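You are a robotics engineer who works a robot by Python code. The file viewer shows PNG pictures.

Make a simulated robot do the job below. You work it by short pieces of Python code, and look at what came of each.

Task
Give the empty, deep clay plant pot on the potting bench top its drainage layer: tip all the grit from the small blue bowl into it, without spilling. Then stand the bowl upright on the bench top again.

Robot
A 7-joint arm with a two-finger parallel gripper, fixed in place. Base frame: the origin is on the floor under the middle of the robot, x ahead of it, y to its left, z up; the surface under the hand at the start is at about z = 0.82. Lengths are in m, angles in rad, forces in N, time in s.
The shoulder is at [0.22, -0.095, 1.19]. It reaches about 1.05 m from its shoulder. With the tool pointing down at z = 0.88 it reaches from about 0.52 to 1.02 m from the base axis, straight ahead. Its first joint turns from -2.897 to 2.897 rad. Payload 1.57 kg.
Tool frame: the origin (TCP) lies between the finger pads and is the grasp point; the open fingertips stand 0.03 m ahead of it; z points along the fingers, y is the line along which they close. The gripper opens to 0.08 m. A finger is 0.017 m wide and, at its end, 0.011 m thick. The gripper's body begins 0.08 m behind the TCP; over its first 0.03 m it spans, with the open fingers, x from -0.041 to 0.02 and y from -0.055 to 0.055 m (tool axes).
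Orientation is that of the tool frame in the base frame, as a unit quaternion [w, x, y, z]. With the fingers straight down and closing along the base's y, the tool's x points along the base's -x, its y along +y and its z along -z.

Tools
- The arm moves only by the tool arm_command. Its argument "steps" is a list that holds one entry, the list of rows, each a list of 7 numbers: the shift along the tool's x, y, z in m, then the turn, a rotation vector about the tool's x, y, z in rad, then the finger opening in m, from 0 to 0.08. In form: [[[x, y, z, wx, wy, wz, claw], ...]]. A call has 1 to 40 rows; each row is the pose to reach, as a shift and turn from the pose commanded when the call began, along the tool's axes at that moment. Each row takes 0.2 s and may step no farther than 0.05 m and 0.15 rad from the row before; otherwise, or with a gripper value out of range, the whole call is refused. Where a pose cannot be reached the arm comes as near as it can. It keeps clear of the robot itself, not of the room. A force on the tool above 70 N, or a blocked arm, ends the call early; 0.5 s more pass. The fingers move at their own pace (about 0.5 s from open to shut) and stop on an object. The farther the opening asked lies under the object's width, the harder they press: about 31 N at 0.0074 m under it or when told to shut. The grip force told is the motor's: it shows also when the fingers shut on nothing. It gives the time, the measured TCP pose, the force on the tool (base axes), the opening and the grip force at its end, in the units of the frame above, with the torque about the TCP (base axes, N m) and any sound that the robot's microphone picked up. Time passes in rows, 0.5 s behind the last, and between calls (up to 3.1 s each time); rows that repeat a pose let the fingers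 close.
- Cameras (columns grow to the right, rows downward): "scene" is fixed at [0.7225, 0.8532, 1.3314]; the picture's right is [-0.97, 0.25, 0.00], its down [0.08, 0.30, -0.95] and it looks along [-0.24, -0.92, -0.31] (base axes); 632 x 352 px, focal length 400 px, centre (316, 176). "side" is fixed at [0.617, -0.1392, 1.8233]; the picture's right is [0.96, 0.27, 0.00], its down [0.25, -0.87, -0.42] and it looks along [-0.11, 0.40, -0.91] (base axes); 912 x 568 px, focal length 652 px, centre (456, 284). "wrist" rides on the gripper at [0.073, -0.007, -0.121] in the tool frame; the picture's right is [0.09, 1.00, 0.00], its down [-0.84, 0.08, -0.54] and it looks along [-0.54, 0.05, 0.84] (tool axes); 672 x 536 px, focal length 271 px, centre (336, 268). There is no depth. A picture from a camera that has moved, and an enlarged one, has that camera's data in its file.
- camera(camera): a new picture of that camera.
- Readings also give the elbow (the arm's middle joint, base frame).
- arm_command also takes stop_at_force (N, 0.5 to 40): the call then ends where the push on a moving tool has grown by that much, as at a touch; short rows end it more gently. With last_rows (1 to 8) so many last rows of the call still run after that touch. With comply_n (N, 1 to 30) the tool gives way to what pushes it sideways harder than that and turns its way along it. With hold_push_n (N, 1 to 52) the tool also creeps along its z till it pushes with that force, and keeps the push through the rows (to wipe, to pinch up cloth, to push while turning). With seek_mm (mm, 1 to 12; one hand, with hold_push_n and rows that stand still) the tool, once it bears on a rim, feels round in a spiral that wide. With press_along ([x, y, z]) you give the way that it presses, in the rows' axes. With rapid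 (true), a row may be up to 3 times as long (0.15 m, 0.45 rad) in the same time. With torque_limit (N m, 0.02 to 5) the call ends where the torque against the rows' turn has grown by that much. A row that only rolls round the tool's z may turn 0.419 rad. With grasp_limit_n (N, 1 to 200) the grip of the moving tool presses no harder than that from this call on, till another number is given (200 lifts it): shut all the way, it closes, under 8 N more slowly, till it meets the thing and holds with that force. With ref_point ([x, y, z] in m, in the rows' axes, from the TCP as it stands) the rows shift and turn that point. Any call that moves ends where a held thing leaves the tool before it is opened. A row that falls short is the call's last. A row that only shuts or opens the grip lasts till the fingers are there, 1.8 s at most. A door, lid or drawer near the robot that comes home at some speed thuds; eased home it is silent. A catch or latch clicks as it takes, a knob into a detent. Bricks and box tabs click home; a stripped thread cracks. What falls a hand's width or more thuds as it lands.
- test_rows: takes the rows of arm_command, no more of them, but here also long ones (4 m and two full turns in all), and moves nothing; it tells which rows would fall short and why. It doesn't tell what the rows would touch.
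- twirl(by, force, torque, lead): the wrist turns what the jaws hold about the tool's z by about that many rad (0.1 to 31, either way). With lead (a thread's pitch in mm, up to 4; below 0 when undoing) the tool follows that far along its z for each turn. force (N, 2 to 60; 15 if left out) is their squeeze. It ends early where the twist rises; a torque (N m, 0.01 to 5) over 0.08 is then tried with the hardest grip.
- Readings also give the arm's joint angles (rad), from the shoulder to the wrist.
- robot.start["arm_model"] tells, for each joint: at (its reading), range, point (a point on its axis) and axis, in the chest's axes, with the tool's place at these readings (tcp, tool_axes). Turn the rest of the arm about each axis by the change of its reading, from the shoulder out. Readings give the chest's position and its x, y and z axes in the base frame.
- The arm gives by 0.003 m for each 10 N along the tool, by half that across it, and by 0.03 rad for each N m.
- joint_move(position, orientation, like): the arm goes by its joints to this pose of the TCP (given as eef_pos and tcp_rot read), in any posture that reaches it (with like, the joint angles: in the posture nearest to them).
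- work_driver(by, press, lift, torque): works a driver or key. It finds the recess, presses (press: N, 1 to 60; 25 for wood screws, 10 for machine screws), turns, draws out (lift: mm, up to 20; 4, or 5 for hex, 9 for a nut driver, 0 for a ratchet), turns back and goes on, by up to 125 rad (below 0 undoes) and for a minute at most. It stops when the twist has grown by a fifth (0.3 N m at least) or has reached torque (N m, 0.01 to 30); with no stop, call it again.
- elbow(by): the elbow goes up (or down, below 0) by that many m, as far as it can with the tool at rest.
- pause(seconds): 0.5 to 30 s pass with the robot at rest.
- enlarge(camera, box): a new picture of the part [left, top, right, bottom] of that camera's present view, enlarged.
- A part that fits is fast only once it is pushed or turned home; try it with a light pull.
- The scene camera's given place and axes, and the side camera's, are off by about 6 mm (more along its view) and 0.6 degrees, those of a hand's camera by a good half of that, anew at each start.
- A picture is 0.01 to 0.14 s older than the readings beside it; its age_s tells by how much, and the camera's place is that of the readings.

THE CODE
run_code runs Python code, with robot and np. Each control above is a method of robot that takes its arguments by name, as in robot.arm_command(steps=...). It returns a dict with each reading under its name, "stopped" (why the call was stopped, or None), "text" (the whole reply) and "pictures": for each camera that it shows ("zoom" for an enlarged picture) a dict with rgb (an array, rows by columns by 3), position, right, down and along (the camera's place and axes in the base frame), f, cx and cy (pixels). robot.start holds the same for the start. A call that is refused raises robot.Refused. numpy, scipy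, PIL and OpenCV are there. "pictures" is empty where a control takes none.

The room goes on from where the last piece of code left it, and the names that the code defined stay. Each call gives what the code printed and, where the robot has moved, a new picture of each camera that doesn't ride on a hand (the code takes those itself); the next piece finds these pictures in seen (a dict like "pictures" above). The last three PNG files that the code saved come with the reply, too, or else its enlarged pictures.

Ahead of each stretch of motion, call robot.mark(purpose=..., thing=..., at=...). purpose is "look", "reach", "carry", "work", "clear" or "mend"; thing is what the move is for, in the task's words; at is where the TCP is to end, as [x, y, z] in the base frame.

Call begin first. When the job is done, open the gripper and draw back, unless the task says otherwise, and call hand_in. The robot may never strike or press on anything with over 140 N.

Request:
begin()

```text
The code runs in /workdir/runs/start0.
time: 0.0
eef_pos: [0.4116, 0.3215, 1.3067]
tcp_rot: [0.0, 0.0, 1.0, 0.001]
contact_force: [-0.2, -0.4, 0.5]
ft_torque: [-0.02, -0.01, 0.01]
width: 0.0799
finger_force: 0.1
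joint angles: [-1.129, 0.087, 0.012, 1.812, -0.428, 1.473, 0.716]
elbow: [0.2536, -0.023, 1.6178]
chest position: [0.2213, 0.0003, 1.1898]
chest axes: [[1.0, 0.0, -0.0007], [0.0, 1.0, -0.0001], [0.0007, 0.0001, 1.0]]
at 0 s; pictures: scene, side
```

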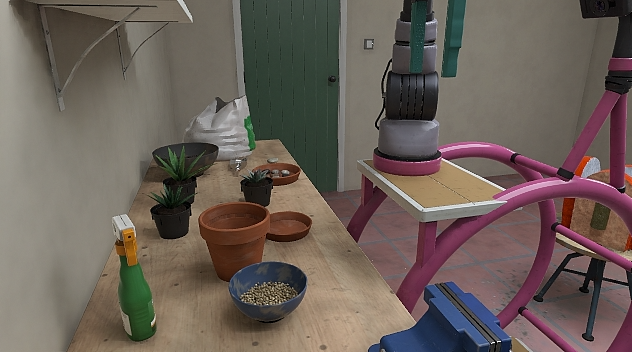

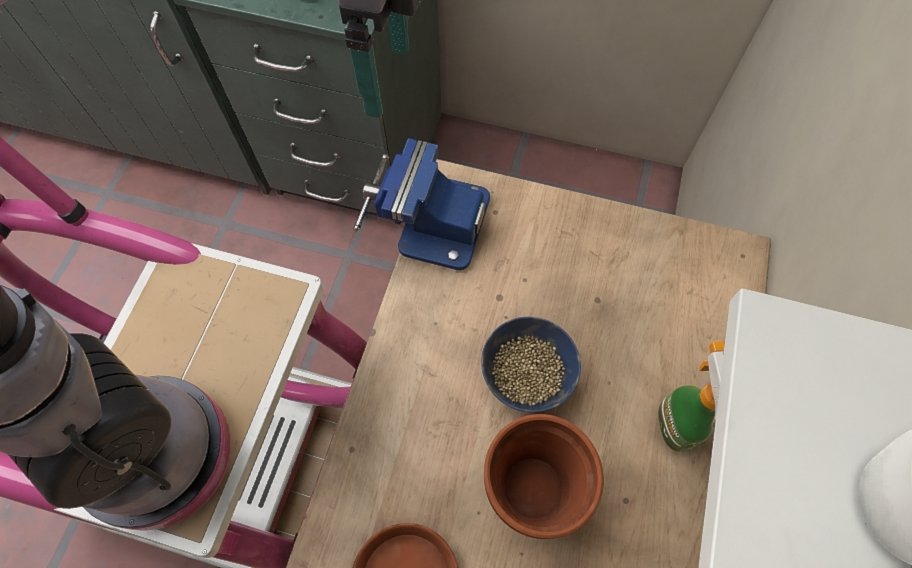

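```python
from PIL import Image
print({k:v for k,v in robot.start.items() if k not in ('pictures',)})
for k,p in robot.start['pictures'].items():
    print(k,{a:b for a,b in p.items() if a!='rgb'})
z1=robot.enlarge(camera='side',box=[440,300,640,560])['pictures']['zoom']
z2=robot.enlarge(camera='scene',box=[180,185,330,335])['pictures']['zoom']
w=robot.camera(camera='wrist')['pictures']
print(w.keys())
w0=w['wrist']
for z in (z1,z2,w0): print(z['rgb'].shape,{a:b for a,b in z.items() if a!='rgb'})
Image.fromarray(z1['rgb']).save('z1.png');Image.fromarray(z2['rgb']).save('z2.png');Image.fromarray(w0['rgb']).save('w0.png')
```

```text
{'stopped': None, 'text': 'time: 0.0\neef_pos: [0.4116, 0.3215, 1.3067]\ntcp_rot: [0.0, 0.0, 1.0, 0.001]\ncontact_force: [-0.2, -0.4, 0.5]\nft_torque: [-0.02, -0.01, 0.01]\nwidth: 0.0799\nfinger_force: 0.1\njoint angles: [-1.129, 0.087, 0.012, 1.812, -0.428, 1.473, 0.716]\nelbow: [0.2536, -0.023, 1.6178]\nchest position: [0.2213, 0.0003, 1.1898]\nchest axes: [[1.0, 0.0, -0.0007], [0.0, 1.0, -0.0001], [0.0007, 0.0001, 1.0]]', 'time': 0.0, 'eef_pos': [0.4116, 0.3215, 1.3067], 'tcp_rot': [0.0, 0.0, 1.0, 0.001], 'contact_force': [-0.2, -0.4, 0.5], 'ft_torque': [-0.02, -0.01, 0.01], 'width': 0.0799, 'finger_force': 0.1, 'joint angles': [-1.129, 0.087, 0.012, 1.812, -0.428, 1.473, 0.716], 'elbow': [0.2536, -0.023, 1.6178], 'chest position': [0.2213, 0.0003, 1.1898], 'chest axes': [[1.0, 0.0, -0.0007], [0.0, 1.0, -0.0001], [0.0007, 0.0001, 1.0]], 'arm_model': {'at': [-1.12905, 0.08744, 0.01239, 1.812, -0.42726, 1.47393, 0.71558], 'range': [[-2.86234, 2.86234], [-1.46608, 2.05949], [-2.56563, 2.56563], [0.03491, 2.56563], [-2.86234, 2.86234], [-2.86234, 2.86234], [-3.00197, 3.00197]], 'point': [[-0.0007, -0.0951, -0.1494], [-0.0009, -0.0951, 0.0006],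 [0.0039, -0.0848, 0.1305], [0.0319, -0.0241, 0.43], [0.0859, 0.0939, 0.4287], [0.1892, 0.3195, 0.3442], [0.1892, 0.3195, 0.2742]], 'axis': [[0.0007, 0.0001, -1.0], [-0.904, 0.4276, -0.0006], [0.0366, 0.0789, 0.9962], [-0.9092, 0.4163, 0.0005], [0.3939, 0.8607, -0.3224], [-0.5678, 0.6535, -0.5005], [0.0007, 0.0001, -1.0]], 'slides': [False, False, False, False, False, False, False], 'tcp': [0.1893, 0.3195, 0.1192], 'tool_axes': [[-1.0, 0.0, -0.0007], [0.0, 1.0, 0.0001], [0.0007, 0.0001, -1.0]]}}
scene {'position': array([0.7225, 0.8532, 1.3314]), 'right': array([-0.9679,  0.2512,  0.    ]), 'down': array([ 0.0781,  0.301 , -0.9504]), 'along': array([-0.2387, -0.92  , -0.311 ]), 'f': 400.4, 'cx': 316.0, 'cy': 176.0, 'age_s': 0.02}
wrist {'position': array([0.3367, 0.3144, 1.4291]), 'right': array([-9.140e-02,  9.958e-01, -4.000e-04]), 'down': array([0.8376, 0.0771, 0.5408]), 'along': array([ 0.5385,  0.0491, -0.8412]), 'f': 270.9, 'cx': 336.0, 'cy': 268.0, 'age_s': 0.043}
side {'position': array([ 0.617 , -0.1392,  1.8233]), 'right': array([0.9615, 0.2748, 0.    ]), 'down': array([ 0.2498, -0.8741, -0.4166]), 'along': array([-0.1145,  0.4005, -0.9091]), 'f': 651.6, 'cx': 456.0, 'cy': 284.0, 'age_s': 0.038}
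dict_keys(['wrist'])
(568, 912, 3) {'position': array([ 0.617 , -0.1392,  1.8233]), 'right': array([0.9615, 0.2748, 0.    ]), 'down': array([ 0.2498, -0.8741, -0.4166]), 'along': array([-0.1145,  0.4005, -0.9091]), 'f': 1423.5, 'cx': 272.5, 'cy': -35.0, 'age_s': 0.038}
(352, 632, 3) {'position': array([0.7225, 0.8532, 1.3314]), 'right': array([-0.9679,  0.2512,  0.    ]), 'down': array([ 0.0781,  0.301 , -0.9504]), 'along': array([-0.2387, -0.92  , -0.311 ]), 'f': 939.6, 'cx': 459.1, 'cy': -21.1, 'age_s': 0.02}
(536, 672, 3) {'position': array([0.3367, 0.3144, 1.4291]), 'right': array([-9.140e-02,  9.958e-01, -4.000e-04]), 'down': array([0.8376, 0.0771, 0.5408]), 'along': array([ 0.5385,  0.0491, -0.8412]), 'f': 270.9, 'cx': 336.0, 'cy': 268.0, 'age_s': 0.043}
at 0 s; pictures: z1.png, z2.png, w0.png
```

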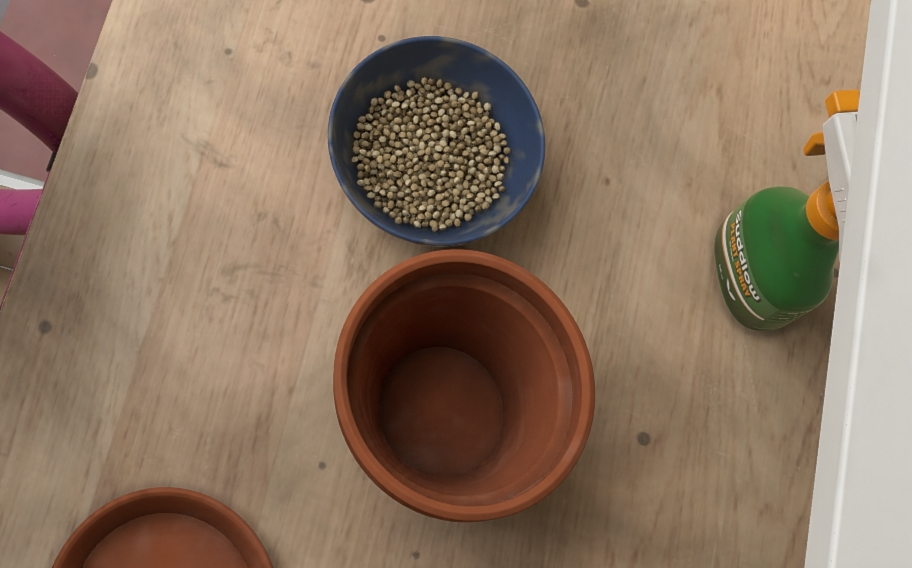

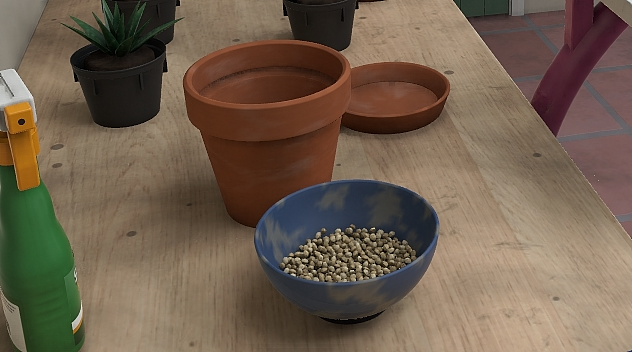

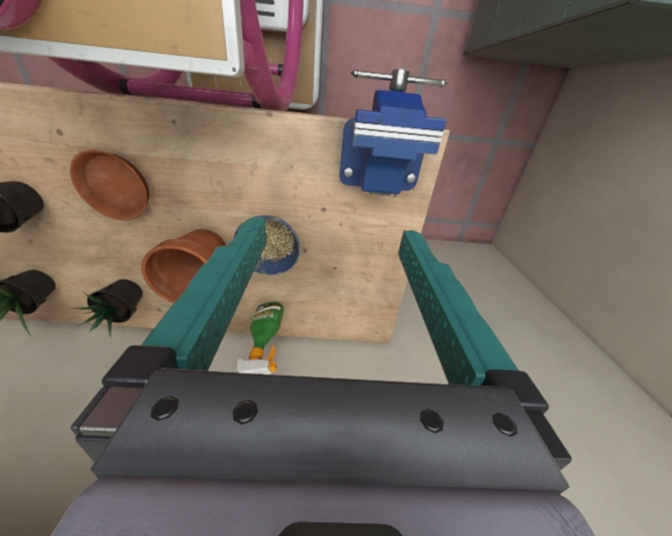

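```python
za=robot.enlarge(camera='side',box=[455,310,615,420])['pictures']['zoom']
zb=robot.enlarge(camera='scene',box=[212,255,324,328])['pictures']['zoom']
zc=robot.enlarge(camera='scene',box=[170,195,300,290])['pictures']['zoom']
for z in (za,zb,zc): print(z['rgb'].shape,{a:b for a,b in z.items() if a!='rgb'})
Image.fromarray(za['rgb']).save('z1.png');Image.fromarray(zb['rgb']).resize((1264,704),Image.LANCZOS).save('z2.png');Image.fromarray(zc['rgb']).resize((1264,704),Image.LANCZOS).save('z3.png')
```

```text
(568, 912, 3) {'position': array([ 0.617 , -0.1392,  1.8233]), 'right': array([0.9615, 0.2748, 0.    ]), 'down': array([ 0.2498, -0.8741, -0.4166]), 'along': array([-0.1145,  0.4005, -0.9091]), 'f': 3364.5, 'cx': 48.1, 'cy': -134.3, 'age_s': 0.038}
(352, 632, 3) {'position': array([0.7225, 0.8532, 1.3314]), 'right': array([-0.9679,  0.2512,  0.    ]), 'down': array([ 0.0781,  0.301 , -0.9504]), 'along': array([-0.2387, -0.92  , -0.311 ]), 'f': 1930.8, 'cx': 547.5, 'cy': -380.9, 'age_s': 0.02}
(352, 632, 3) {'position': array([0.7225, 0.8532, 1.3314]), 'right': array([-0.9679,  0.2512,  0.    ]), 'down': array([ 0.0781,  0.301 , -0.9504]), 'along': array([-0.2387, -0.92  , -0.311 ]), 'f': 1483.6, 'cx': 616.1, 'cy': -70.4, 'age_s': 0.02}
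at 0 s; pictures: z1.png, z2.png, z3.png
```

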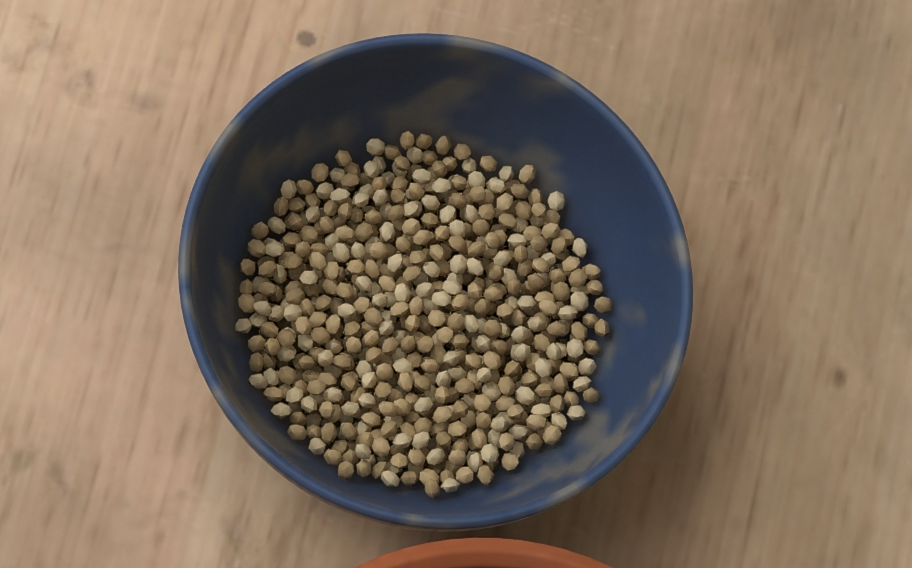

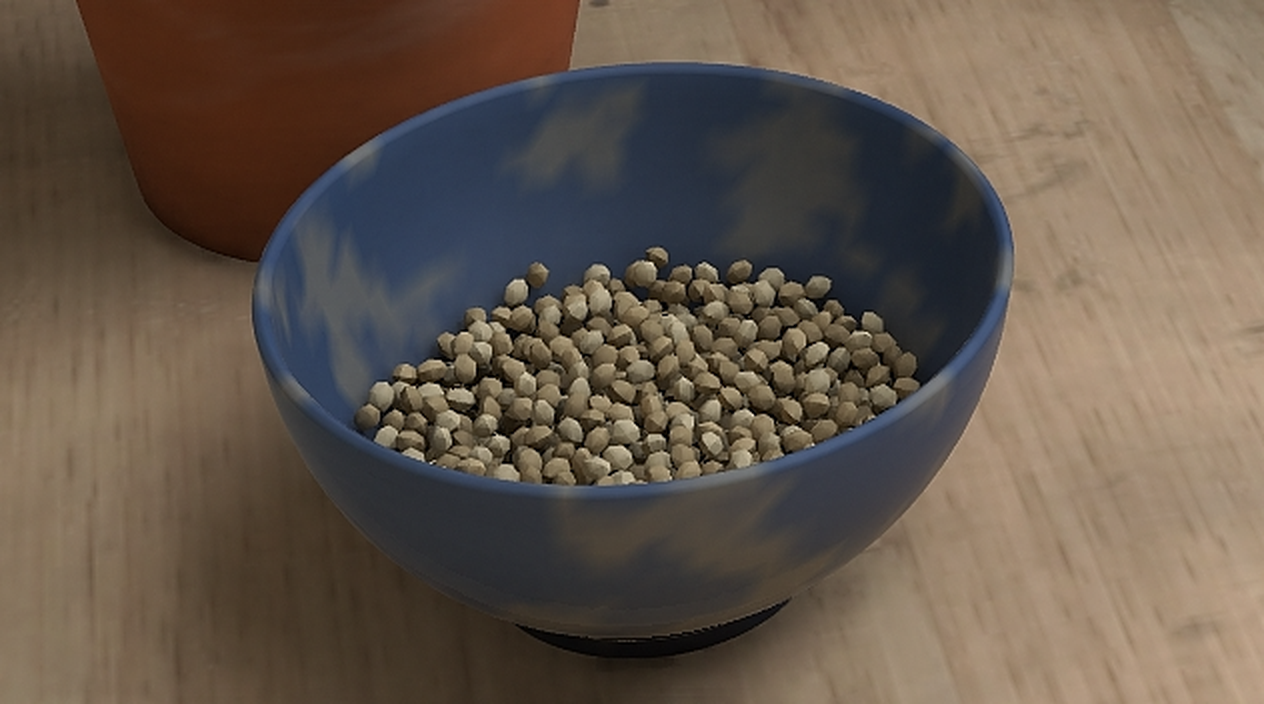

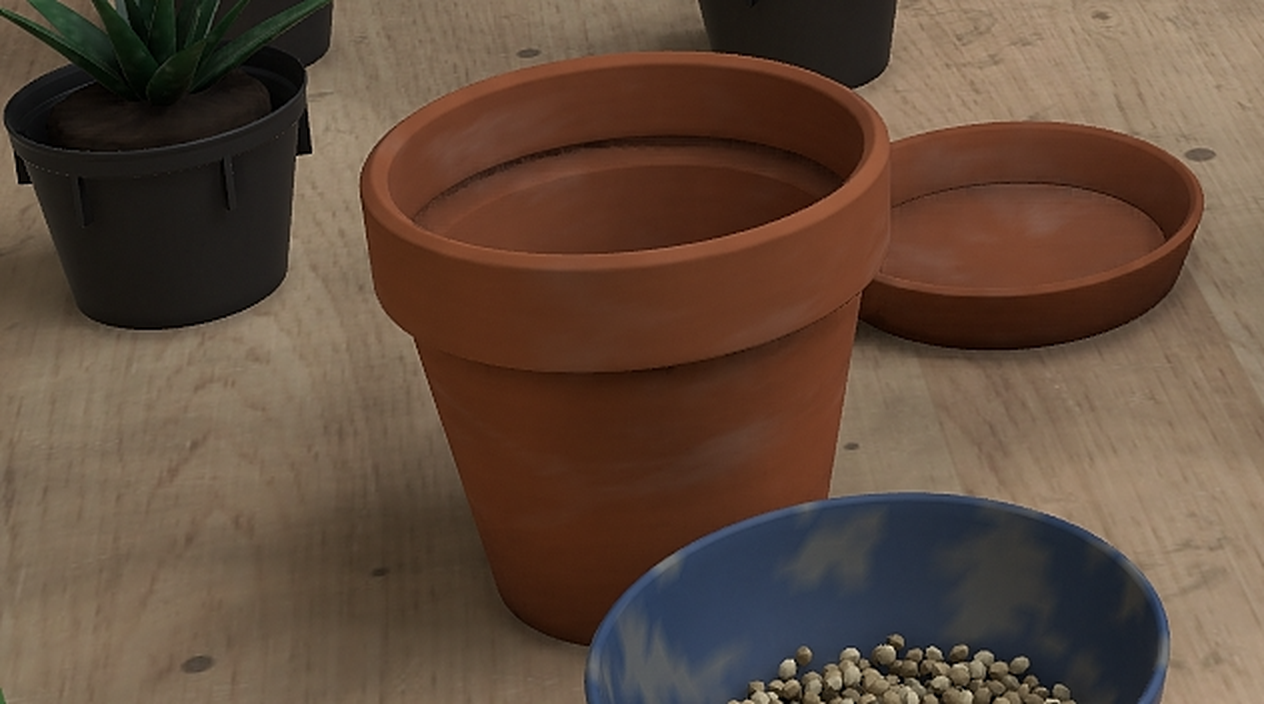

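```python
from scipy.optimize import least_squares
from scipy.spatial.transform import Rotation as Rot
def ray(c,u,v):
    d=np.array(c['along'])+np.array(c['right'])*(u-c['cx'])/c['f']+np.array(c['down'])*(v-c['cy'])/c['f']
    return np.array(c['position']),d/np.linalg.norm(d)
def onz(c,u,v,z):
    o,d=ray(c,u,v); return o+d*(z-o[2])/d[2]
def proj(c,P):
    q=np.array(P)-np.array(c['position']); a=q@np.array(c['along'])
    return np.stack([c['cx']+c['f']*(q@np.array(c['right']))/a, c['cy']+c['f']*(q@np.array(c['down']))/a],-1)
def tri(obs):
    A=np.zeros((3,3));b=np.zeros(3)
    for c,u,v in obs:
        o,d=ray(c,u,v);M=np.eye(3)-np.outer(d,d);A+=M;b+=M@o
    P=np.linalg.solve(A,b)
    return P,[np.linalg.norm(np.cross(P-ray(c,u,v)[0],ray(c,u,v)[1])) for c,u,v in obs]
def fitc(sets,x0,z=None):
    def res(p):
        zz=p[3] if z is None else z
        return np.concatenate([[np.linalg.norm(onz(c,u,v,zz)[:2]-p[:2])-p[2] for u,v in pts] for c,pts in sets])
    r=least_squares(res,x0 if z is None else x0[:3]); return r.x.round(4),np.abs(r.fun).max().round(4)
ba=[(179,270),(420,34),(692,290),(450,528),(230,122),(570,76),(660,175),(640,432),(230,425),(320,496),(300,66)]
bb=[(u/2,v/2) for u,v in [(252,310),(680,62),(1014,250),(560,71),(400,124),(300,196),(900,106),(980,170),(600,497),(400,464),(800,462),(940,385)]]
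pa=[(334,380),(460,249),(595,395),(368,291),(555,293),(470,517),(380,482),(560,477)]
pc=[(u/2,v/2) for u,v in [(360,190),(680,51),(889,140),(500,76),(400,124),(820,75),(580,269),(450,255),(750,246),(850,200)]]
print('bowl',fitc([(za,ba),(zb,bb)],[.65,.2,.07,.89]))
print('pot',fitc([(z1,pa),(zc,pc)],[.7,.05,.07,.95]))
for z in (.87,.88,.89,.90):
    print(z,fitc([(za,ba)],[.65,.2,.07],z),fitc([(zb,bb)],[.65,.2,.07],z))
for z in (.94,.95,.96,.97):
    print(z,fitc([(z1,pa)],[.65,.2,.07],z),fitc([(zc,pc)],[.65,.2,.07],z))
S=robot.start['pictures']['scene'];D=robot.start['pictures']['side']
# knots
for u,v in [(644,439),(322,465),(45,326),(607,181),(381,38),(416,554)]:
    P=onz(z1,u,v,.82);print(P.round(3),proj(z2,P).round(0),(proj(zc,P)*2).round(0),proj(w0,P).round(1))
foot=[(u/2,v/2) for u,v in [(520,628),(560,648),(630,658),(700,650),(760,628),(788,604)]]
for z in (.81,.82,.83): print('foot',z,fitc([(zb,foot)],[.65,.2,.03],z))
```

```text
bowl (array([0.6422, 0.1766, 0.0752, 0.8945]), np.float64(0.0025))
pot (array([0.6908, 0.0131, 0.0775, 0.9703]), np.float64(0.0039))
0.87 (array([0.6427, 0.1849, 0.0757]), np.float64(0.0009)) (array([0.6378, 0.1388, 0.0808]), np.float64(0.001))
0.88 (array([0.6425, 0.1815, 0.0749]), np.float64(0.0009)) (array([0.6396, 0.1543, 0.079 ]), np.float64(0.001))
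0.89 (array([0.6422, 0.1781, 0.0742]), np.float64(0.0009)) (array([0.6414, 0.1698, 0.0773]), np.float64(0.0009))
0.9 (array([0.6419, 0.1747, 0.0734]), np.float64(0.0009)) (array([0.6433, 0.1853, 0.0755]), np.float64(0.0009))
0.94 (array([0.692 , 0.0182, 0.0781]), np.float64(0.0011)) (array([ 0.6894, -0.0573,  0.0857]), np.float64(0.0024))
0.95 (array([0.6911, 0.0164, 0.0772]), np.float64(0.0011)) (array([ 0.6902, -0.034 ,  0.0835]), np.float64(0.0023))
0.96 (array([0.6903, 0.0147, 0.0763]), np.float64(0.0011)) (array([ 0.6911, -0.0108,  0.0813]), np.float64(0.0023))
0.97 (array([0.6894, 0.0129, 0.0754]), np.float64(0.001)) (array([0.6919, 0.0125, 0.0792]), np.float64(0.0022))
[0.827 0.034 0.82 ] [134. 241.] [205. 687.] [221.1 289.3]
[ 0.623 -0.041  0.82 ] [339. 174.] [852. 476.] [177.4 219.3]
[ 0.414 -0.006  0.82 ] [535. 166.] [1471.  449.] [172.1 122.7]
[0.771 0.204 0.82 ] [194. 350.] [ 395. 1032.] [281.3 277.5]
[0.586 0.267 0.82 ] [439. 363.] [1169. 1073.] [306.6 215.9]
[ 0.697 -0.077  0.82 ] [267. 166.] [626. 451.] [169.2 245.1]
foot 0.81 (array([ 84.0122, 707.1232, 711.8372]), np.float64(0.0066))
foot 0.82 (array([0.6407, 0.1694, 0.0352]), np.float64(0.0005))
foot 0.83 (array([0.6423, 0.1827, 0.0345]), np.float64(0.0005))
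at 0 s; pictures: none, as the robot has not moved
```

```python
zw=robot.enlarge(camera='wrist',box=[120,110,440,370])['pictures']['zoom']
zs=robot.enlarge(camera='side',box=[300,160,800,568])['pictures']['zoom']
zn=robot.enlarge(camera='scene',box=[80,170,420,352])['pictures']['zoom']
for z in (zw,zs,zn): print(z['rgb'].shape,{a:b for a,b in z.items() if a!='rgb'})
Image.fromarray(zw['rgb']).resize((1344,1072),Image.LANCZOS).save('z1.png');Image.fromarray(zs['rgb']).resize((1368,852),Image.LANCZOS).save('z2.png');Image.fromarray(zn['rgb']).resize((1264,704),Image.LANCZOS).save('z3.png')
```

```text
(536, 672, 3) {'position': array([0.3367, 0.3144, 1.4291]), 'right': array([-9.140e-02,  9.958e-01, -4.000e-04]), 'down': array([0.8376, 0.0771, 0.5408]), 'along': array([ 0.5385,  0.0491, -0.8412]), 'f': 558.4, 'cx': 451.4, 'cy': 325.7, 'age_s': 0.043}
(568, 912, 3) {'position': array([ 0.617 , -0.1392,  1.8233]), 'right': array([0.9615, 0.2748, 0.    ]), 'down': array([ 0.2498, -0.8741, -0.4166]), 'along': array([-0.1145,  0.4005, -0.9091]), 'f': 907.1, 'cx': 325.1, 'cy': 172.6, 'age_s': 0.038}
(352, 632, 3) {'position': array([0.7225, 0.8532, 1.3314]), 'right': array([-0.9679,  0.2512,  0.    ]), 'down': array([ 0.0781,  0.301 , -0.9504]), 'along': array([-0.2387, -0.92  , -0.311 ]), 'f': 744.3, 'cx': 438.7, 'cy': 24.8, 'age_s': 0.02}
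at 0 s; pictures: z1.png, z2.png, z3.png
```

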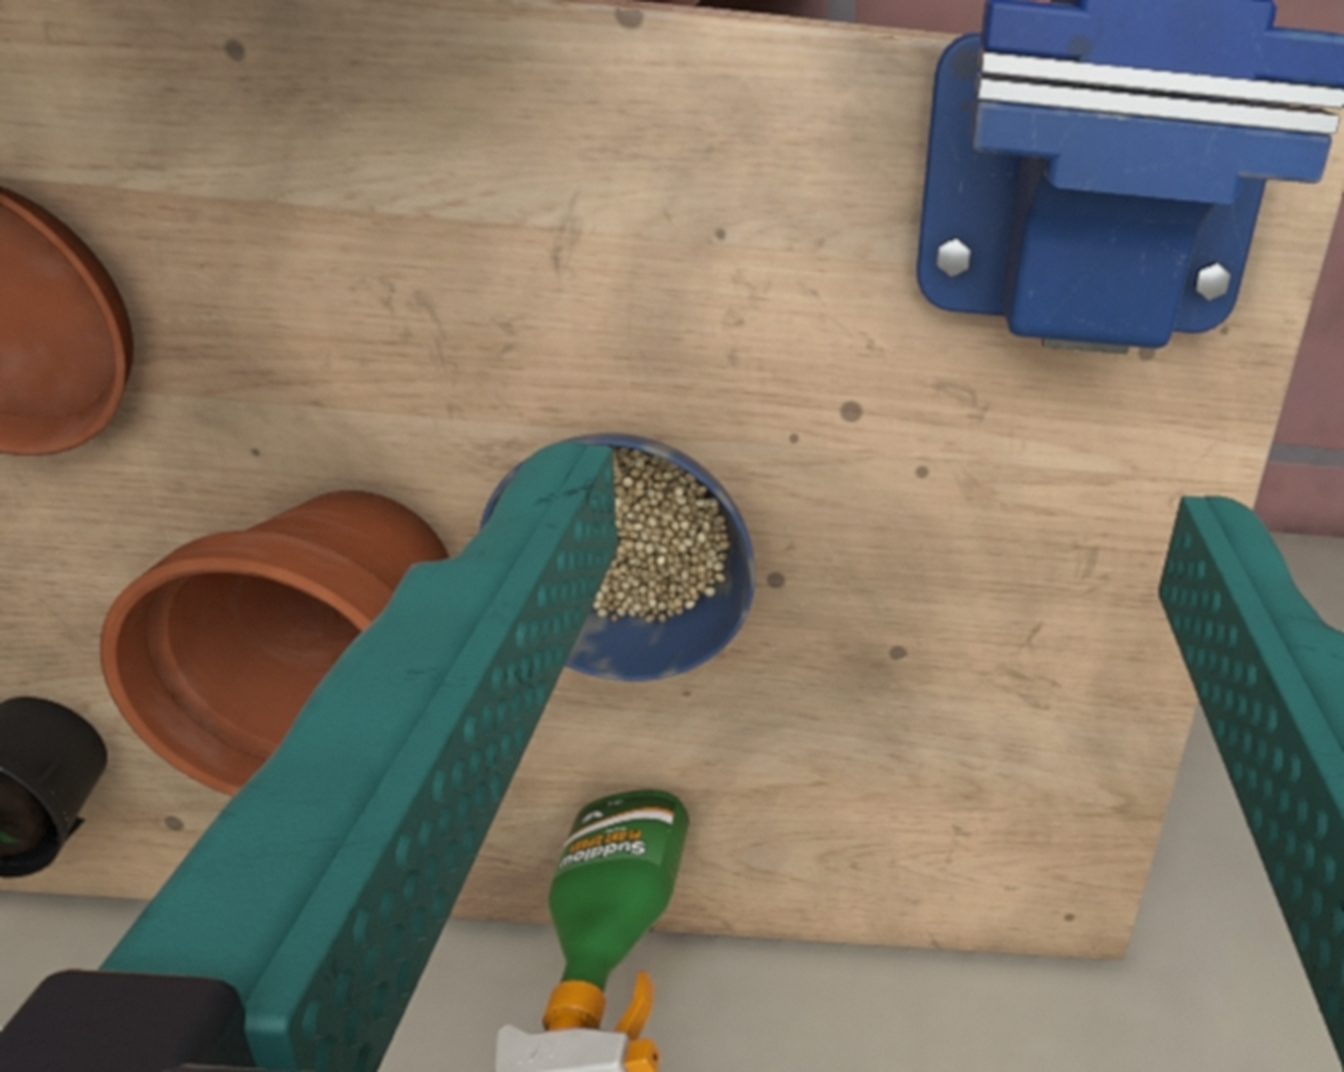

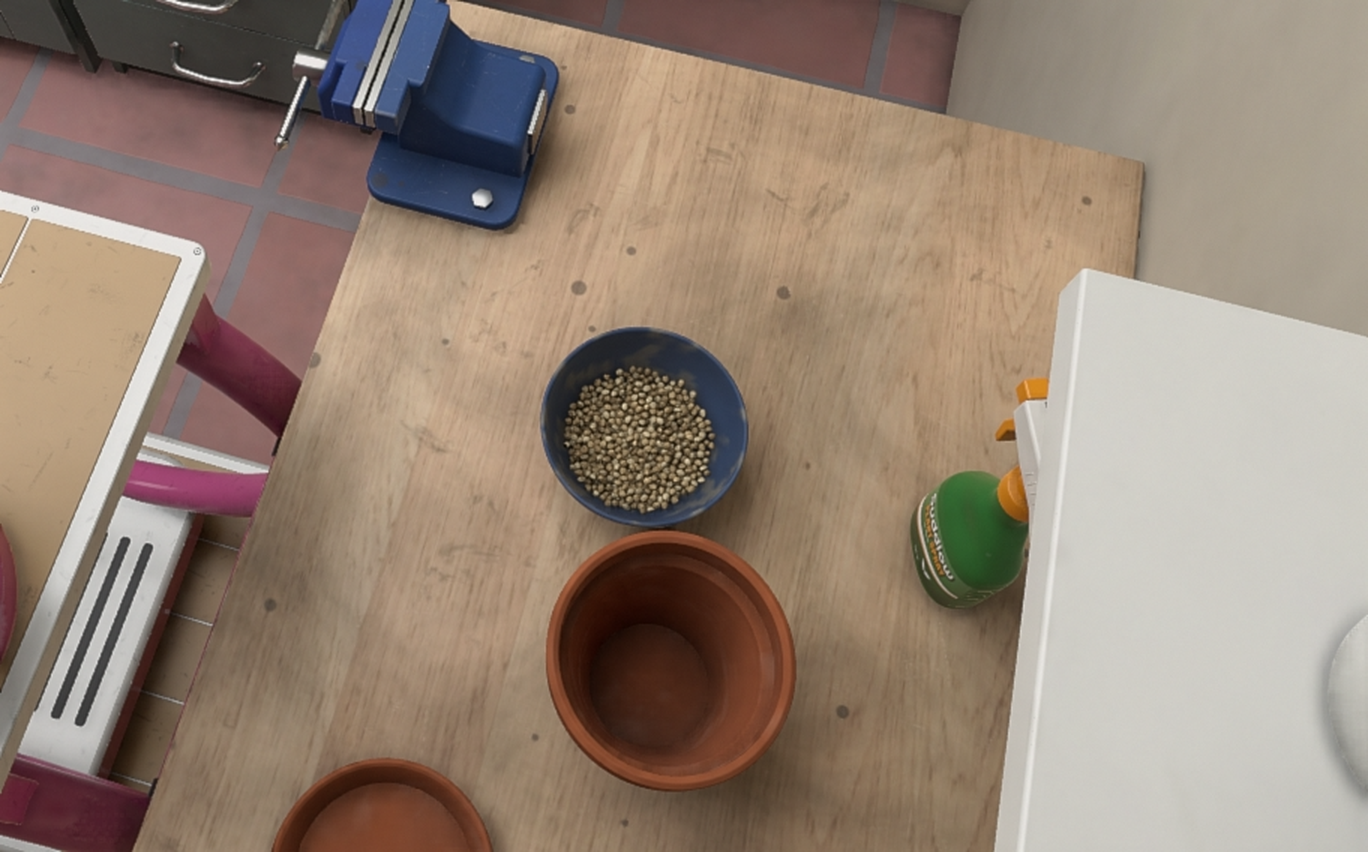

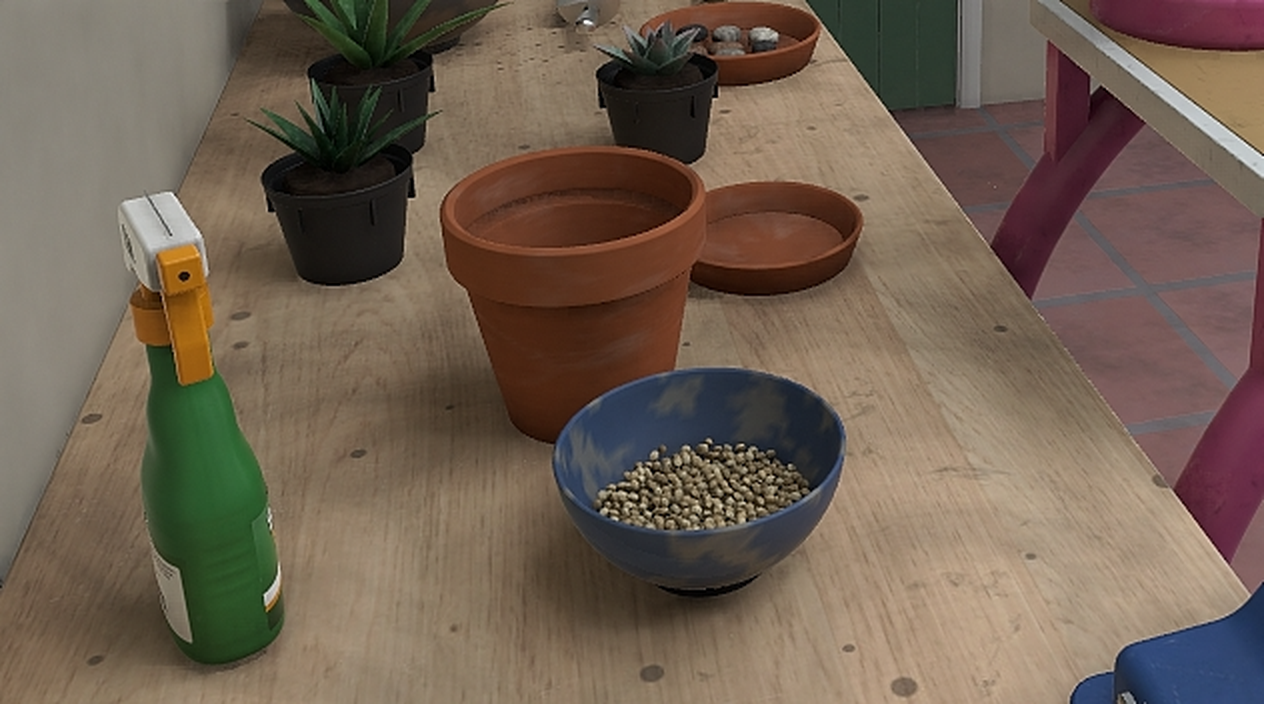

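```python
zf1=robot.enlarge(camera='side',box=[320,0,440,130])['pictures']['zoom']
zf2=robot.enlarge(camera='scene',box=[380,0,500,95])['pictures']['zoom']
Image.fromarray(zf1['rgb']).save('z1.png');Image.fromarray(zf2['rgb']).resize((1264,704),Image.LANCZOS).save('z2.png')
T=np.array(robot.start['eef_pos'])
for s in (-1,1):
  for sx in (-1,1):
    for yy in (.04,.051):
        P=T+[sx*.0085,s*yy,-.03]
        print(s,sx,yy,proj(zf1,P).round(0),(2*proj(zf2,P)).round(0),(2*proj(zw,P)).round(0))
```

```text
-1 -1 0.04 [416. 443.] [506. 609.] [636. 450.]
-1 -1 0.051 [402. 477.] [480. 605.] [560. 443.]
-1 1 0.04 [483. 458.] [432. 611.] [640. 553.]
-1 1 0.051 [469. 493.] [407. 607.] [568. 547.]
1 -1 0.04 [520. 202.] [723. 646.] [1177.  496.]
1 -1 0.051 [533. 171.] [757. 652.] [1250.  502.]
1 1 0.04 [584. 216.] [640. 649.] [1153.  595.]
1 1 0.051 [597. 185.] [673. 655.] [1222.  600.]
at 0 s; pictures: z1.png, z2.png
```

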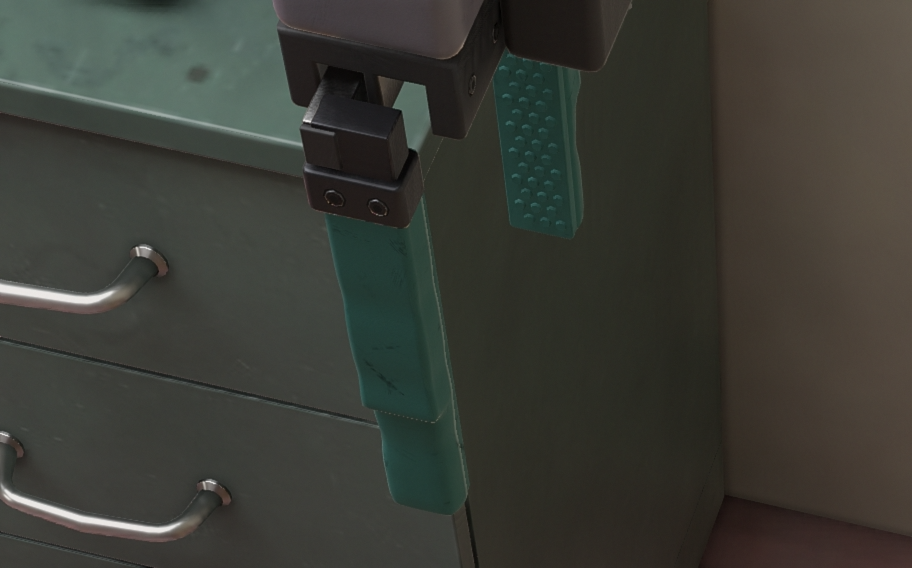

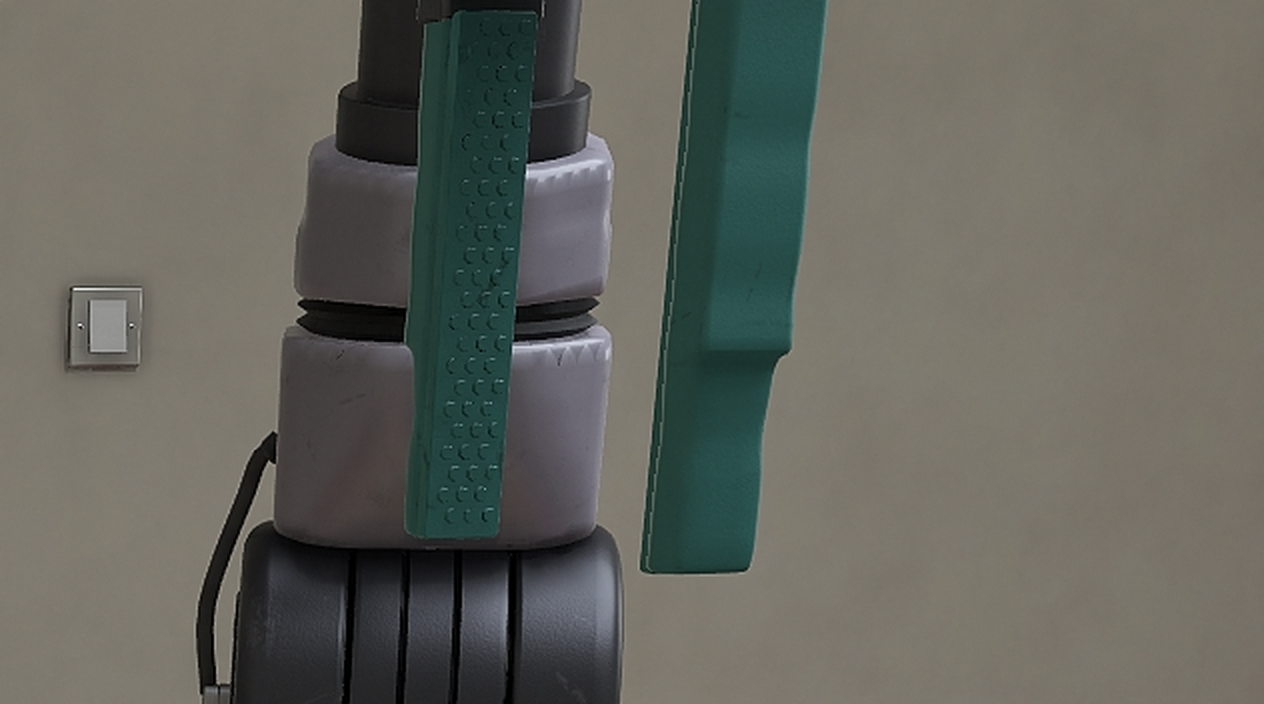

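```python
K=[((234,50),(270,605),(1000,328)),((720,234),(445,342),(1031,556)),((850,411),(578,288),(904,686)),((794,438),(592,329),(849,648)),
((922,471),(631,251),None),((897,653),(783,293),None),((776,580),None,(652,673)),((687,693),(807,466),(454,628)),((255,452),(535,737),(686,344)),(None,(842,712),(358,453)),((1069,917),(1087,201),None)]
def corr(c,p):
    R=Rot.from_rotvec(p[3:6]).as_matrix(); d=dict(c)
    d['position']=np.array(c['position'])+p[:3]
    for k in ('right','down','along'): d[k]=R@np.array(c[k])
    return d
bw=[(u/2,v/2) for u,v in [(620,434),(700,466),(754,575),(735,635),(690,669),(635,681),(580,672),(495,495)]]
pw=[(u/2,v/2) for u,v in [(100,650),(113,605),(125,712),(170,762),(220,791)]]
F=[(1,zf1,(-1,.04),(510,226)),(1,zf1,(1,.04),(573,239)),(1,zf1,(-1,-.051),(390,503)),(1,zf1,(1,-.051),(457,518)),
(2,zf2,(-1,-.04),(248.5,268.5)),(2,zf2,(1,-.04),(211,269)),(2,zf2,(1,.04),(320,285.5)),
(0,zw,(-1,-.04),(305,223.5)),(0,zw,(1,-.04),(308,274)),(0,zw,(-1,.04),(591,248.5)),(0,zw,(1,.04),(579,297))]
def res(p,show=False):
    cp=[p[0:6],p[6:12],p[12:18]]; zt=p[18]; B=p[19:23]; Pp=p[23:27]; kn=p[27:].reshape(-1,2)
    r=[]
    for i,s in enumerate((.6,1,1)):
        r+=list(cp[i][:3]/(.005*s))+list(cp[i][3:]/(.008*s))
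    r.append((zt-.82)/.004)
    cams=[corr(zw,cp[0]),corr(zs,cp[1]),corr(zn,cp[2])]
    for k,o in zip(kn,K):
        for c,uv,sc in zip(cams,o,(2,1.5,2)):
            if uv: r+=list((proj(c,[k[0],k[1],zt])-np.array(uv)/sc)/.6)
    for i,c,(sx,y),uv in F:
        r+=list((proj(corr(c,cp[i]),T+[sx*.0085,y,-.03])-uv)/(c['f']*(.0015/(.17 if i==0 else .6))))
    for C,sets in ((B,[(0,zw,bw),(1,za,ba),(2,zb,bb)]),(Pp,[(0,zw,pw),(1,z1,pa),(2,zc,pc)])):
        for i,c,pts in sets:
            cc=corr(c,cp[i])
            rr=[(np.linalg.norm(onz(cc,u,v,C[3])[:2]-C[:2])-C[2])/.0012 for u,v in pts]
            if show: print(i,np.round(rr,1))
            r+=rr
    return np.array(r)
k0=[onz(zs,*np.array(o[1])/1.5,.82)[:2] if o[1] else onz(zw,*np.array(o[0])/2,.82)[:2] for o in K]
p0=np.concatenate([np.zeros(18),[.82,.642,.177,.075,.895,.69,.013,.077,.97],np.ravel(k0)])
sol=least_squares(res,p0,x_scale=.01);p=sol.x
sd=np.sqrt(np.diag(np.linalg.inv(sol.jac.T@sol.jac)))
res(p,True)
print(p[:18].reshape(3,6).round(4));print(p[18:27].round(4));print(sd[18:27].round(4));print(np.sqrt((sol.fun**2).mean()),np.abs(sol.fun).max())
CP={'wrist':p[0:6],'side':p[6:12],'scene':p[12:18]}
cb=corr(zb,CP['scene'])
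print('foot',fitc([(cb,foot)],[.65,.2,.03],p[18]))
# outer profile of bowl from silhouette
B=p[19:23]
for u,v in [(275,400),(320,482),(380,550),(450,598),(520,626),(1000,340),(970,420),(920,494),(860,555),(790,600)]:
    o,d=ray(cb,u/2,v/2)
    out=[]
    for z in np.arange(.825,.895,.01):
        out.append(np.linalg.norm(onz(cb,u/2,v/2,z)[:2]-B[:2]))
    print((u,v),np.round(out,4))
ca=corr(za,CP['side'])
ga=[(243,325),(260,231),(320,172),(407,139),(488,163),(556,200),(602,304),(590,395),(510,462),(431,485),(346,469),(281,410)]
gb=[(u/2,v/2) for u,v in [(366,418),(404,375),(476,317),(597,274),(680,275),(740,270),(818,286),(872,322),(905,363)]]
print('grit',fitc([(ca,ga),(cb,gb)],[.64,.18,.05,.86]))
```

```text
0 [ 2.2  2.5 -0.6 -0.1 -0.3  0.3  0.7 -1.8]
1 [-0.8 -0.1  0.1  0.2 -0.4  0.3 -0.3 -0.8  0.4 -0.1 -0.6]
2 [ 0.3 -0.2 -0.3  0.4  0.2  0.4  0.1 -0.7 -0.  -0.3 -0.3 -0.6]
0 [ 0.4 -0.2 -1.   0.2  0.4]
1 [-0.1  0.   0.  -1.3 -0.4 -0.3  0.4 -1. ]
2 [ 0.2  1.1  0.   0.8 -0.3 -0.7 -0.   0.1  0.9  0.6]
[[ 0.0025  0.0011 -0.0037  0.0032  0.0027 -0.0007]
 [ 0.0019  0.0036  0.0005  0.0046  0.0022 -0.0003]
 [-0.0016 -0.0024 -0.0067  0.0109 -0.0063 -0.003 ]]
[0.8177 0.6421 0.1882 0.0749 0.8855 0.6905 0.0229 0.077  0.9578]
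[0.0023 0.0015 0.0016 0.0004 0.002  0.0018 0.002  0.0004 0.0018]
0.5430481058778226 2.4972271952916048
foot (array([0.642 , 0.1881, 0.0347]), np.float64(0.0005))
(275, 400) [0.0931 0.0847 0.0782 0.0739 0.0724 0.0737 0.0777 0.084 ]
(320, 482) [0.0705 0.0664 0.0651 0.0666 0.0709 0.0775 0.0858 0.0954]
(380, 550) [0.0544 0.0558 0.0601 0.0669 0.0754 0.0852 0.0958 0.1071]
(450, 598) [0.0449 0.0515 0.0601 0.0701 0.0809 0.0923 0.1041 0.1161]
(520, 626) [0.0405 0.0505 0.0616 0.0732 0.0851 0.0973 0.1096 0.122 ]
(1000, 340) [0.0919 0.0836 0.0771 0.0729 0.0715 0.073  0.0771 0.0836]
(970, 420) [0.0713 0.0669 0.0652 0.0665 0.0705 0.0768 0.085  0.0945]
(920, 494) [0.0549 0.0557 0.0595 0.0659 0.0742 0.0838 0.0943 0.1055]
(860, 555) [0.0451 0.0512 0.0596 0.0694 0.0801 0.0914 0.1031 0.1151]
(790, 600) [0.0402 0.0503 0.0614 0.073  0.0849 0.0971 0.1094 0.1218]
grit (array([0.6424, 0.1888, 0.0542, 0.848 ]), np.float64(0.003))
at 0 s; pictures: none, as the robot has not moved
```

```python
cn=corr(zn,CP['scene']);cS=corr(S,CP['scene']);cD=corr(D,CP['side']);cW=corr(w0,CP['wrist'])
for n,(u,v),(ut,vt) in [('plant1',(350,262),(315,80)),('plant2',(658,145),(668,22)),('bottle',(228,625),(150,195))]:
    b=onz(cn,u/2,v/2,.818);o,d=ray(cn,ut/2,vt/2);t=o+d*(b[1]-o[1])/d[1];print(n,b.round(3),t.round(3))
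# shelf edge: plane from side edge, ray from scene corner
o1,d1=ray(cD,741,289);_,d2=ray(cD,715,567);nn=np.cross(d1,d2);o,d=ray(cS,192,20);Psh=o+d*((o1-o)@nn)/(d@nn);print('shelf',Psh.round(3),onz(cD,741,289,Psh[2]).round(3))
AM=robot.start['arm_model'];CH=np.array(robot.start['chest position'])
q0=np.array(AM['at']);lim=np.array(AM['range'])
def fk(q):
    R=np.eye(3);t=np.zeros(3);pts=[];ax=[]
    for i in range(7):
        a=np.array(AM['axis'][i]);a=a/np.linalg.norm(a);pp=np.array(AM['point'][i])
        pts.append(R@pp+t+CH);ax.append(R@a)
        Ri=Rot.from_rotvec(a*(q[i]-q0[i])).as_matrix()
        t=t+R@(pp-Ri@pp);R=R@Ri
    return R@np.array(AM['tcp'])+t+CH,R@np.array(AM['tool_axes']).T,np.array(pts),np.array(ax)
def ik(q,P,R):
    q=q.copy()
    for it in range(60):
        p_,R_,pts,ax=fk(q)
        e=np.r_[P-p_,.3*Rot.from_matrix(R@R_.T).as_rotvec()]
        if np.linalg.norm(e)<1e-5:break
        J=np.r_[np.cross(ax,p_-pts).T,.3*ax.T]
        q=np.clip(q+J.T@np.linalg.solve(J@J.T+1e-4*np.eye(6),e),lim[:,0],lim[:,1])
    return q,np.linalg.norm(e)
BC=np.array([.642,.188,.887]);PC=np.array([.6905,.023,.959]);ZT=.818
Z=np.array([0,0,1.])
def er(phi): return np.array([np.cos(phi),np.sin(phi),0])
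def grasp(phi,lean=np.radians(15),depth=.031):
    e=er(phi);z=-e*np.sin(lean)-Z*np.cos(lean);y=e*np.cos(lean)-Z*np.sin(lean);x=np.cross(y,z)
    return BC+e*.0735+z*(depth-.03),np.c_[x,y,z]
def tiltR(phi,th): return Rot.from_rotvec(np.cross(er(phi),Z)*th).as_matrix()
def interp(P0,R0,P1,R1,s):
    return P0+(P1-P0)*s, Rot.from_rotvec(Rot.from_matrix(R1@R0.T).as_rotvec()*s).as_matrix()@R0
R0=Rot.from_quat(np.roll(robot.start['tcp_rot'],-1)).as_matrix()
for ph in (30,45,60,75,90,106):
    phi=np.radians(ph);Pg,Rg=grasp(phi);q=q0.copy()
    for s in np.linspace(0,1,20): q,e=ik(q,*interp(T,R0,Pg,Rg,s))
    print(ph,'grasp',q.round(2),round(e,4))
    for th in np.arange(0,136,5):
        Rb=tiltR(phi,np.radians(th));lip=PC+er(phi)*.02+Z*(.02+max(0,60-th)*.001)
        C=lip+Rb@er(phi)*.075
        q,e=ik(q,C+Rb@(Pg-BC),Rb@Rg)
        if th in (45,90,120,135):
            pts=fk(q)[2];print('   ',th,q.round(2),round(e,4),'elbow',pts[3].round(2),'wrist',pts[5].round(2))
```

```text
plant1 [ 0.849 -0.217  0.818] [ 0.856 -0.217  0.963]
plant2 [ 0.6   -0.385  0.818] [ 0.585 -0.385  0.932]
bottle [0.88  0.182 0.818] [0.881 0.182 1.051]
shelf [ 0.777 -1.478  1.423] [0.753 0.092 1.423]
30 grasp [-0.73  1.   -0.23  1.54 -0.01  1.04  1.15] 0.0
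    45 [-0.19  0.44  0.08  2.02  0.47  0.24  0.75] 0.0 elbow [ 0.44 -0.05  1.57] wrist [0.7  0.03 1.29]
    90 [ 0.96  0.96  1.22  2.57  0.2  -1.12  0.97] 0.0233 elbow [ 0.46 -0.37  1.43] wrist [ 0.53 -0.08  1.19]
    120 [ 1.07  1.43  0.9   2.57 -0.52 -1.57  0.99] 0.0596 elbow [ 0.46 -0.46  1.23] wrist [ 0.49 -0.13  1.03]
    135 [ 1.08  1.61  0.73  2.56 -0.9  -1.71  1.08] 0.0 elbow [ 0.45 -0.46  1.14] wrist [ 0.45 -0.12  0.97]
45 grasp [-0.76  1.   -0.2   1.55 -0.1   1.02  1.02] 0.0
    45 [-0.06  0.45  0.24  2.02  0.52  0.31  0.41] 0.0 elbow [ 0.44 -0.07  1.56] wrist [0.7  0.03 1.29]
    90 [ 1.17  1.38  1.46  2.52  0.33 -0.62  0.15] 0.0 elbow [ 0.42 -0.47  1.27] wrist [ 0.55 -0.12  1.19]
    120 [ 1.55  2.06  1.27  2.55 -0.51 -0.25  0.06] 0.0037 elbow [ 0.27 -0.47  0.98] wrist [ 0.5  -0.17  1.05]
    135 [ 1.65  2.06  1.06  2.45  0.98  0.46 -1.97] 0.0241 elbow [ 0.23 -0.47  0.97] wrist [ 0.49 -0.19  0.98]
60 grasp [-0.8   0.98 -0.17  1.59 -0.19  0.97  0.9 ] 0.0
    45 [0.01 0.46 0.33 2.03 0.53 0.42 0.12] 0.0 elbow [ 0.45 -0.08  1.56] wrist [0.7  0.03 1.29]
    90 [ 1.21  1.45  1.49  2.4   0.81 -0.2  -0.66] 0.0 elbow [ 0.41 -0.48  1.24] wrist [ 0.59 -0.15  1.19]
    120 [ 1.49  1.92  1.32  2.38  0.46  0.25 -0.98] 0.0 elbow [ 0.29 -0.49  1.03] wrist [ 0.56 -0.21  1.05]
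    135 [ 1.57  2.06  1.18  2.29  0.36  0.61 -1.21] 0.0001 elbow [ 0.26 -0.47  0.97] wrist [ 0.55 -0.22  0.97]
75 grasp [-0.84  0.96 -0.15  1.64 -0.26  0.9   0.78] 0.0
    45 [ 0.04  0.46  0.38  2.04  0.49  0.56 -0.14] 0.0 elbow [ 0.45 -0.09  1.56] wrist [0.69 0.04 1.29]
    90 [ 0.99  0.88  1.03  2.26  1.06  0.72 -1.29] 0.0 elbow [ 0.44 -0.37  1.45] wrist [ 0.64 -0.17  1.19]
    120 [ 1.19  1.33  1.    2.2   0.74  1.07 -1.52] 0.0 elbow [ 0.41 -0.48  1.27] wrist [ 0.62 -0.24  1.05]
    135 [ 1.23  1.56  0.97  2.11  0.54  1.28 -1.58] 0.0 elbow [ 0.4  -0.49  1.17] wrist [ 0.62 -0.25  0.97]
90 grasp [-0.87  0.92 -0.13  1.72 -0.34  0.8   0.68] 0.0
    45 [ 0.05  0.45  0.4   2.04  0.43  0.7  -0.38] 0.0 elbow [ 0.45 -0.09  1.56] wrist [0.69 0.04 1.29]
    90 [ 0.77  0.78  0.76  2.11  0.72  1.14 -1.27] 0.0 elbow [ 0.47 -0.3   1.48] wrist [ 0.69 -0.17  1.19]
    120 [ 0.97  1.19  0.83  2.    0.5   1.5  -1.5 ] 0.0 elbow [ 0.48 -0.42  1.33] wrist [ 0.69 -0.25  1.05]
    135 [ 1.02  1.42  0.86  1.91  0.36  1.68 -1.56] 0.0 elbow [ 0.47 -0.45  1.23] wrist [ 0.69 -0.26  0.97]
106 grasp [-0.9   0.89 -0.12  1.82 -0.42  0.68  0.58] 0.0
    45 [ 0.05  0.45  0.39  2.06  0.33  0.85 -0.62] 0.0 elbow [ 0.44 -0.09  1.57] wrist [0.69 0.04 1.29]
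    90 [ 0.61  0.79  0.62  1.95  0.41  1.46 -1.31] 0.0 elbow [ 0.51 -0.26  1.47] wrist [ 0.74 -0.17  1.19]
    120 [ 0.79  1.18  0.73  1.78  0.22  1.86 -1.5 ] 0.0 elbow [ 0.53 -0.37  1.33] wrist [ 0.77 -0.24  1.05]
    135 [ 0.84  1.39  0.79  1.68  0.12  2.05 -1.56] 0.0 elbow [ 0.53 -0.4   1.24] wrist [ 0.77 -0.25  0.97]
at 0 s; pictures: none, as the robot has not moved
```

```python
zh1=robot.enlarge(camera='scene',box=[0,0,230,128])['pictures']['zoom']
zh2=robot.enlarge(camera='side',box=[660,250,912,568])['pictures']['zoom']
Image.fromarray(zh1['rgb']).resize((1264,704),Image.LANCZOS).save('z1.png');Image.fromarray(zh2['rgb']).save('z2.png')
print('bench corner',onz(cD,771,237,.818))
```

```text
bench corner [0.99786495 0.5527389  0.818     ]
at 0 s; pictures: z1.png, z2.png
```

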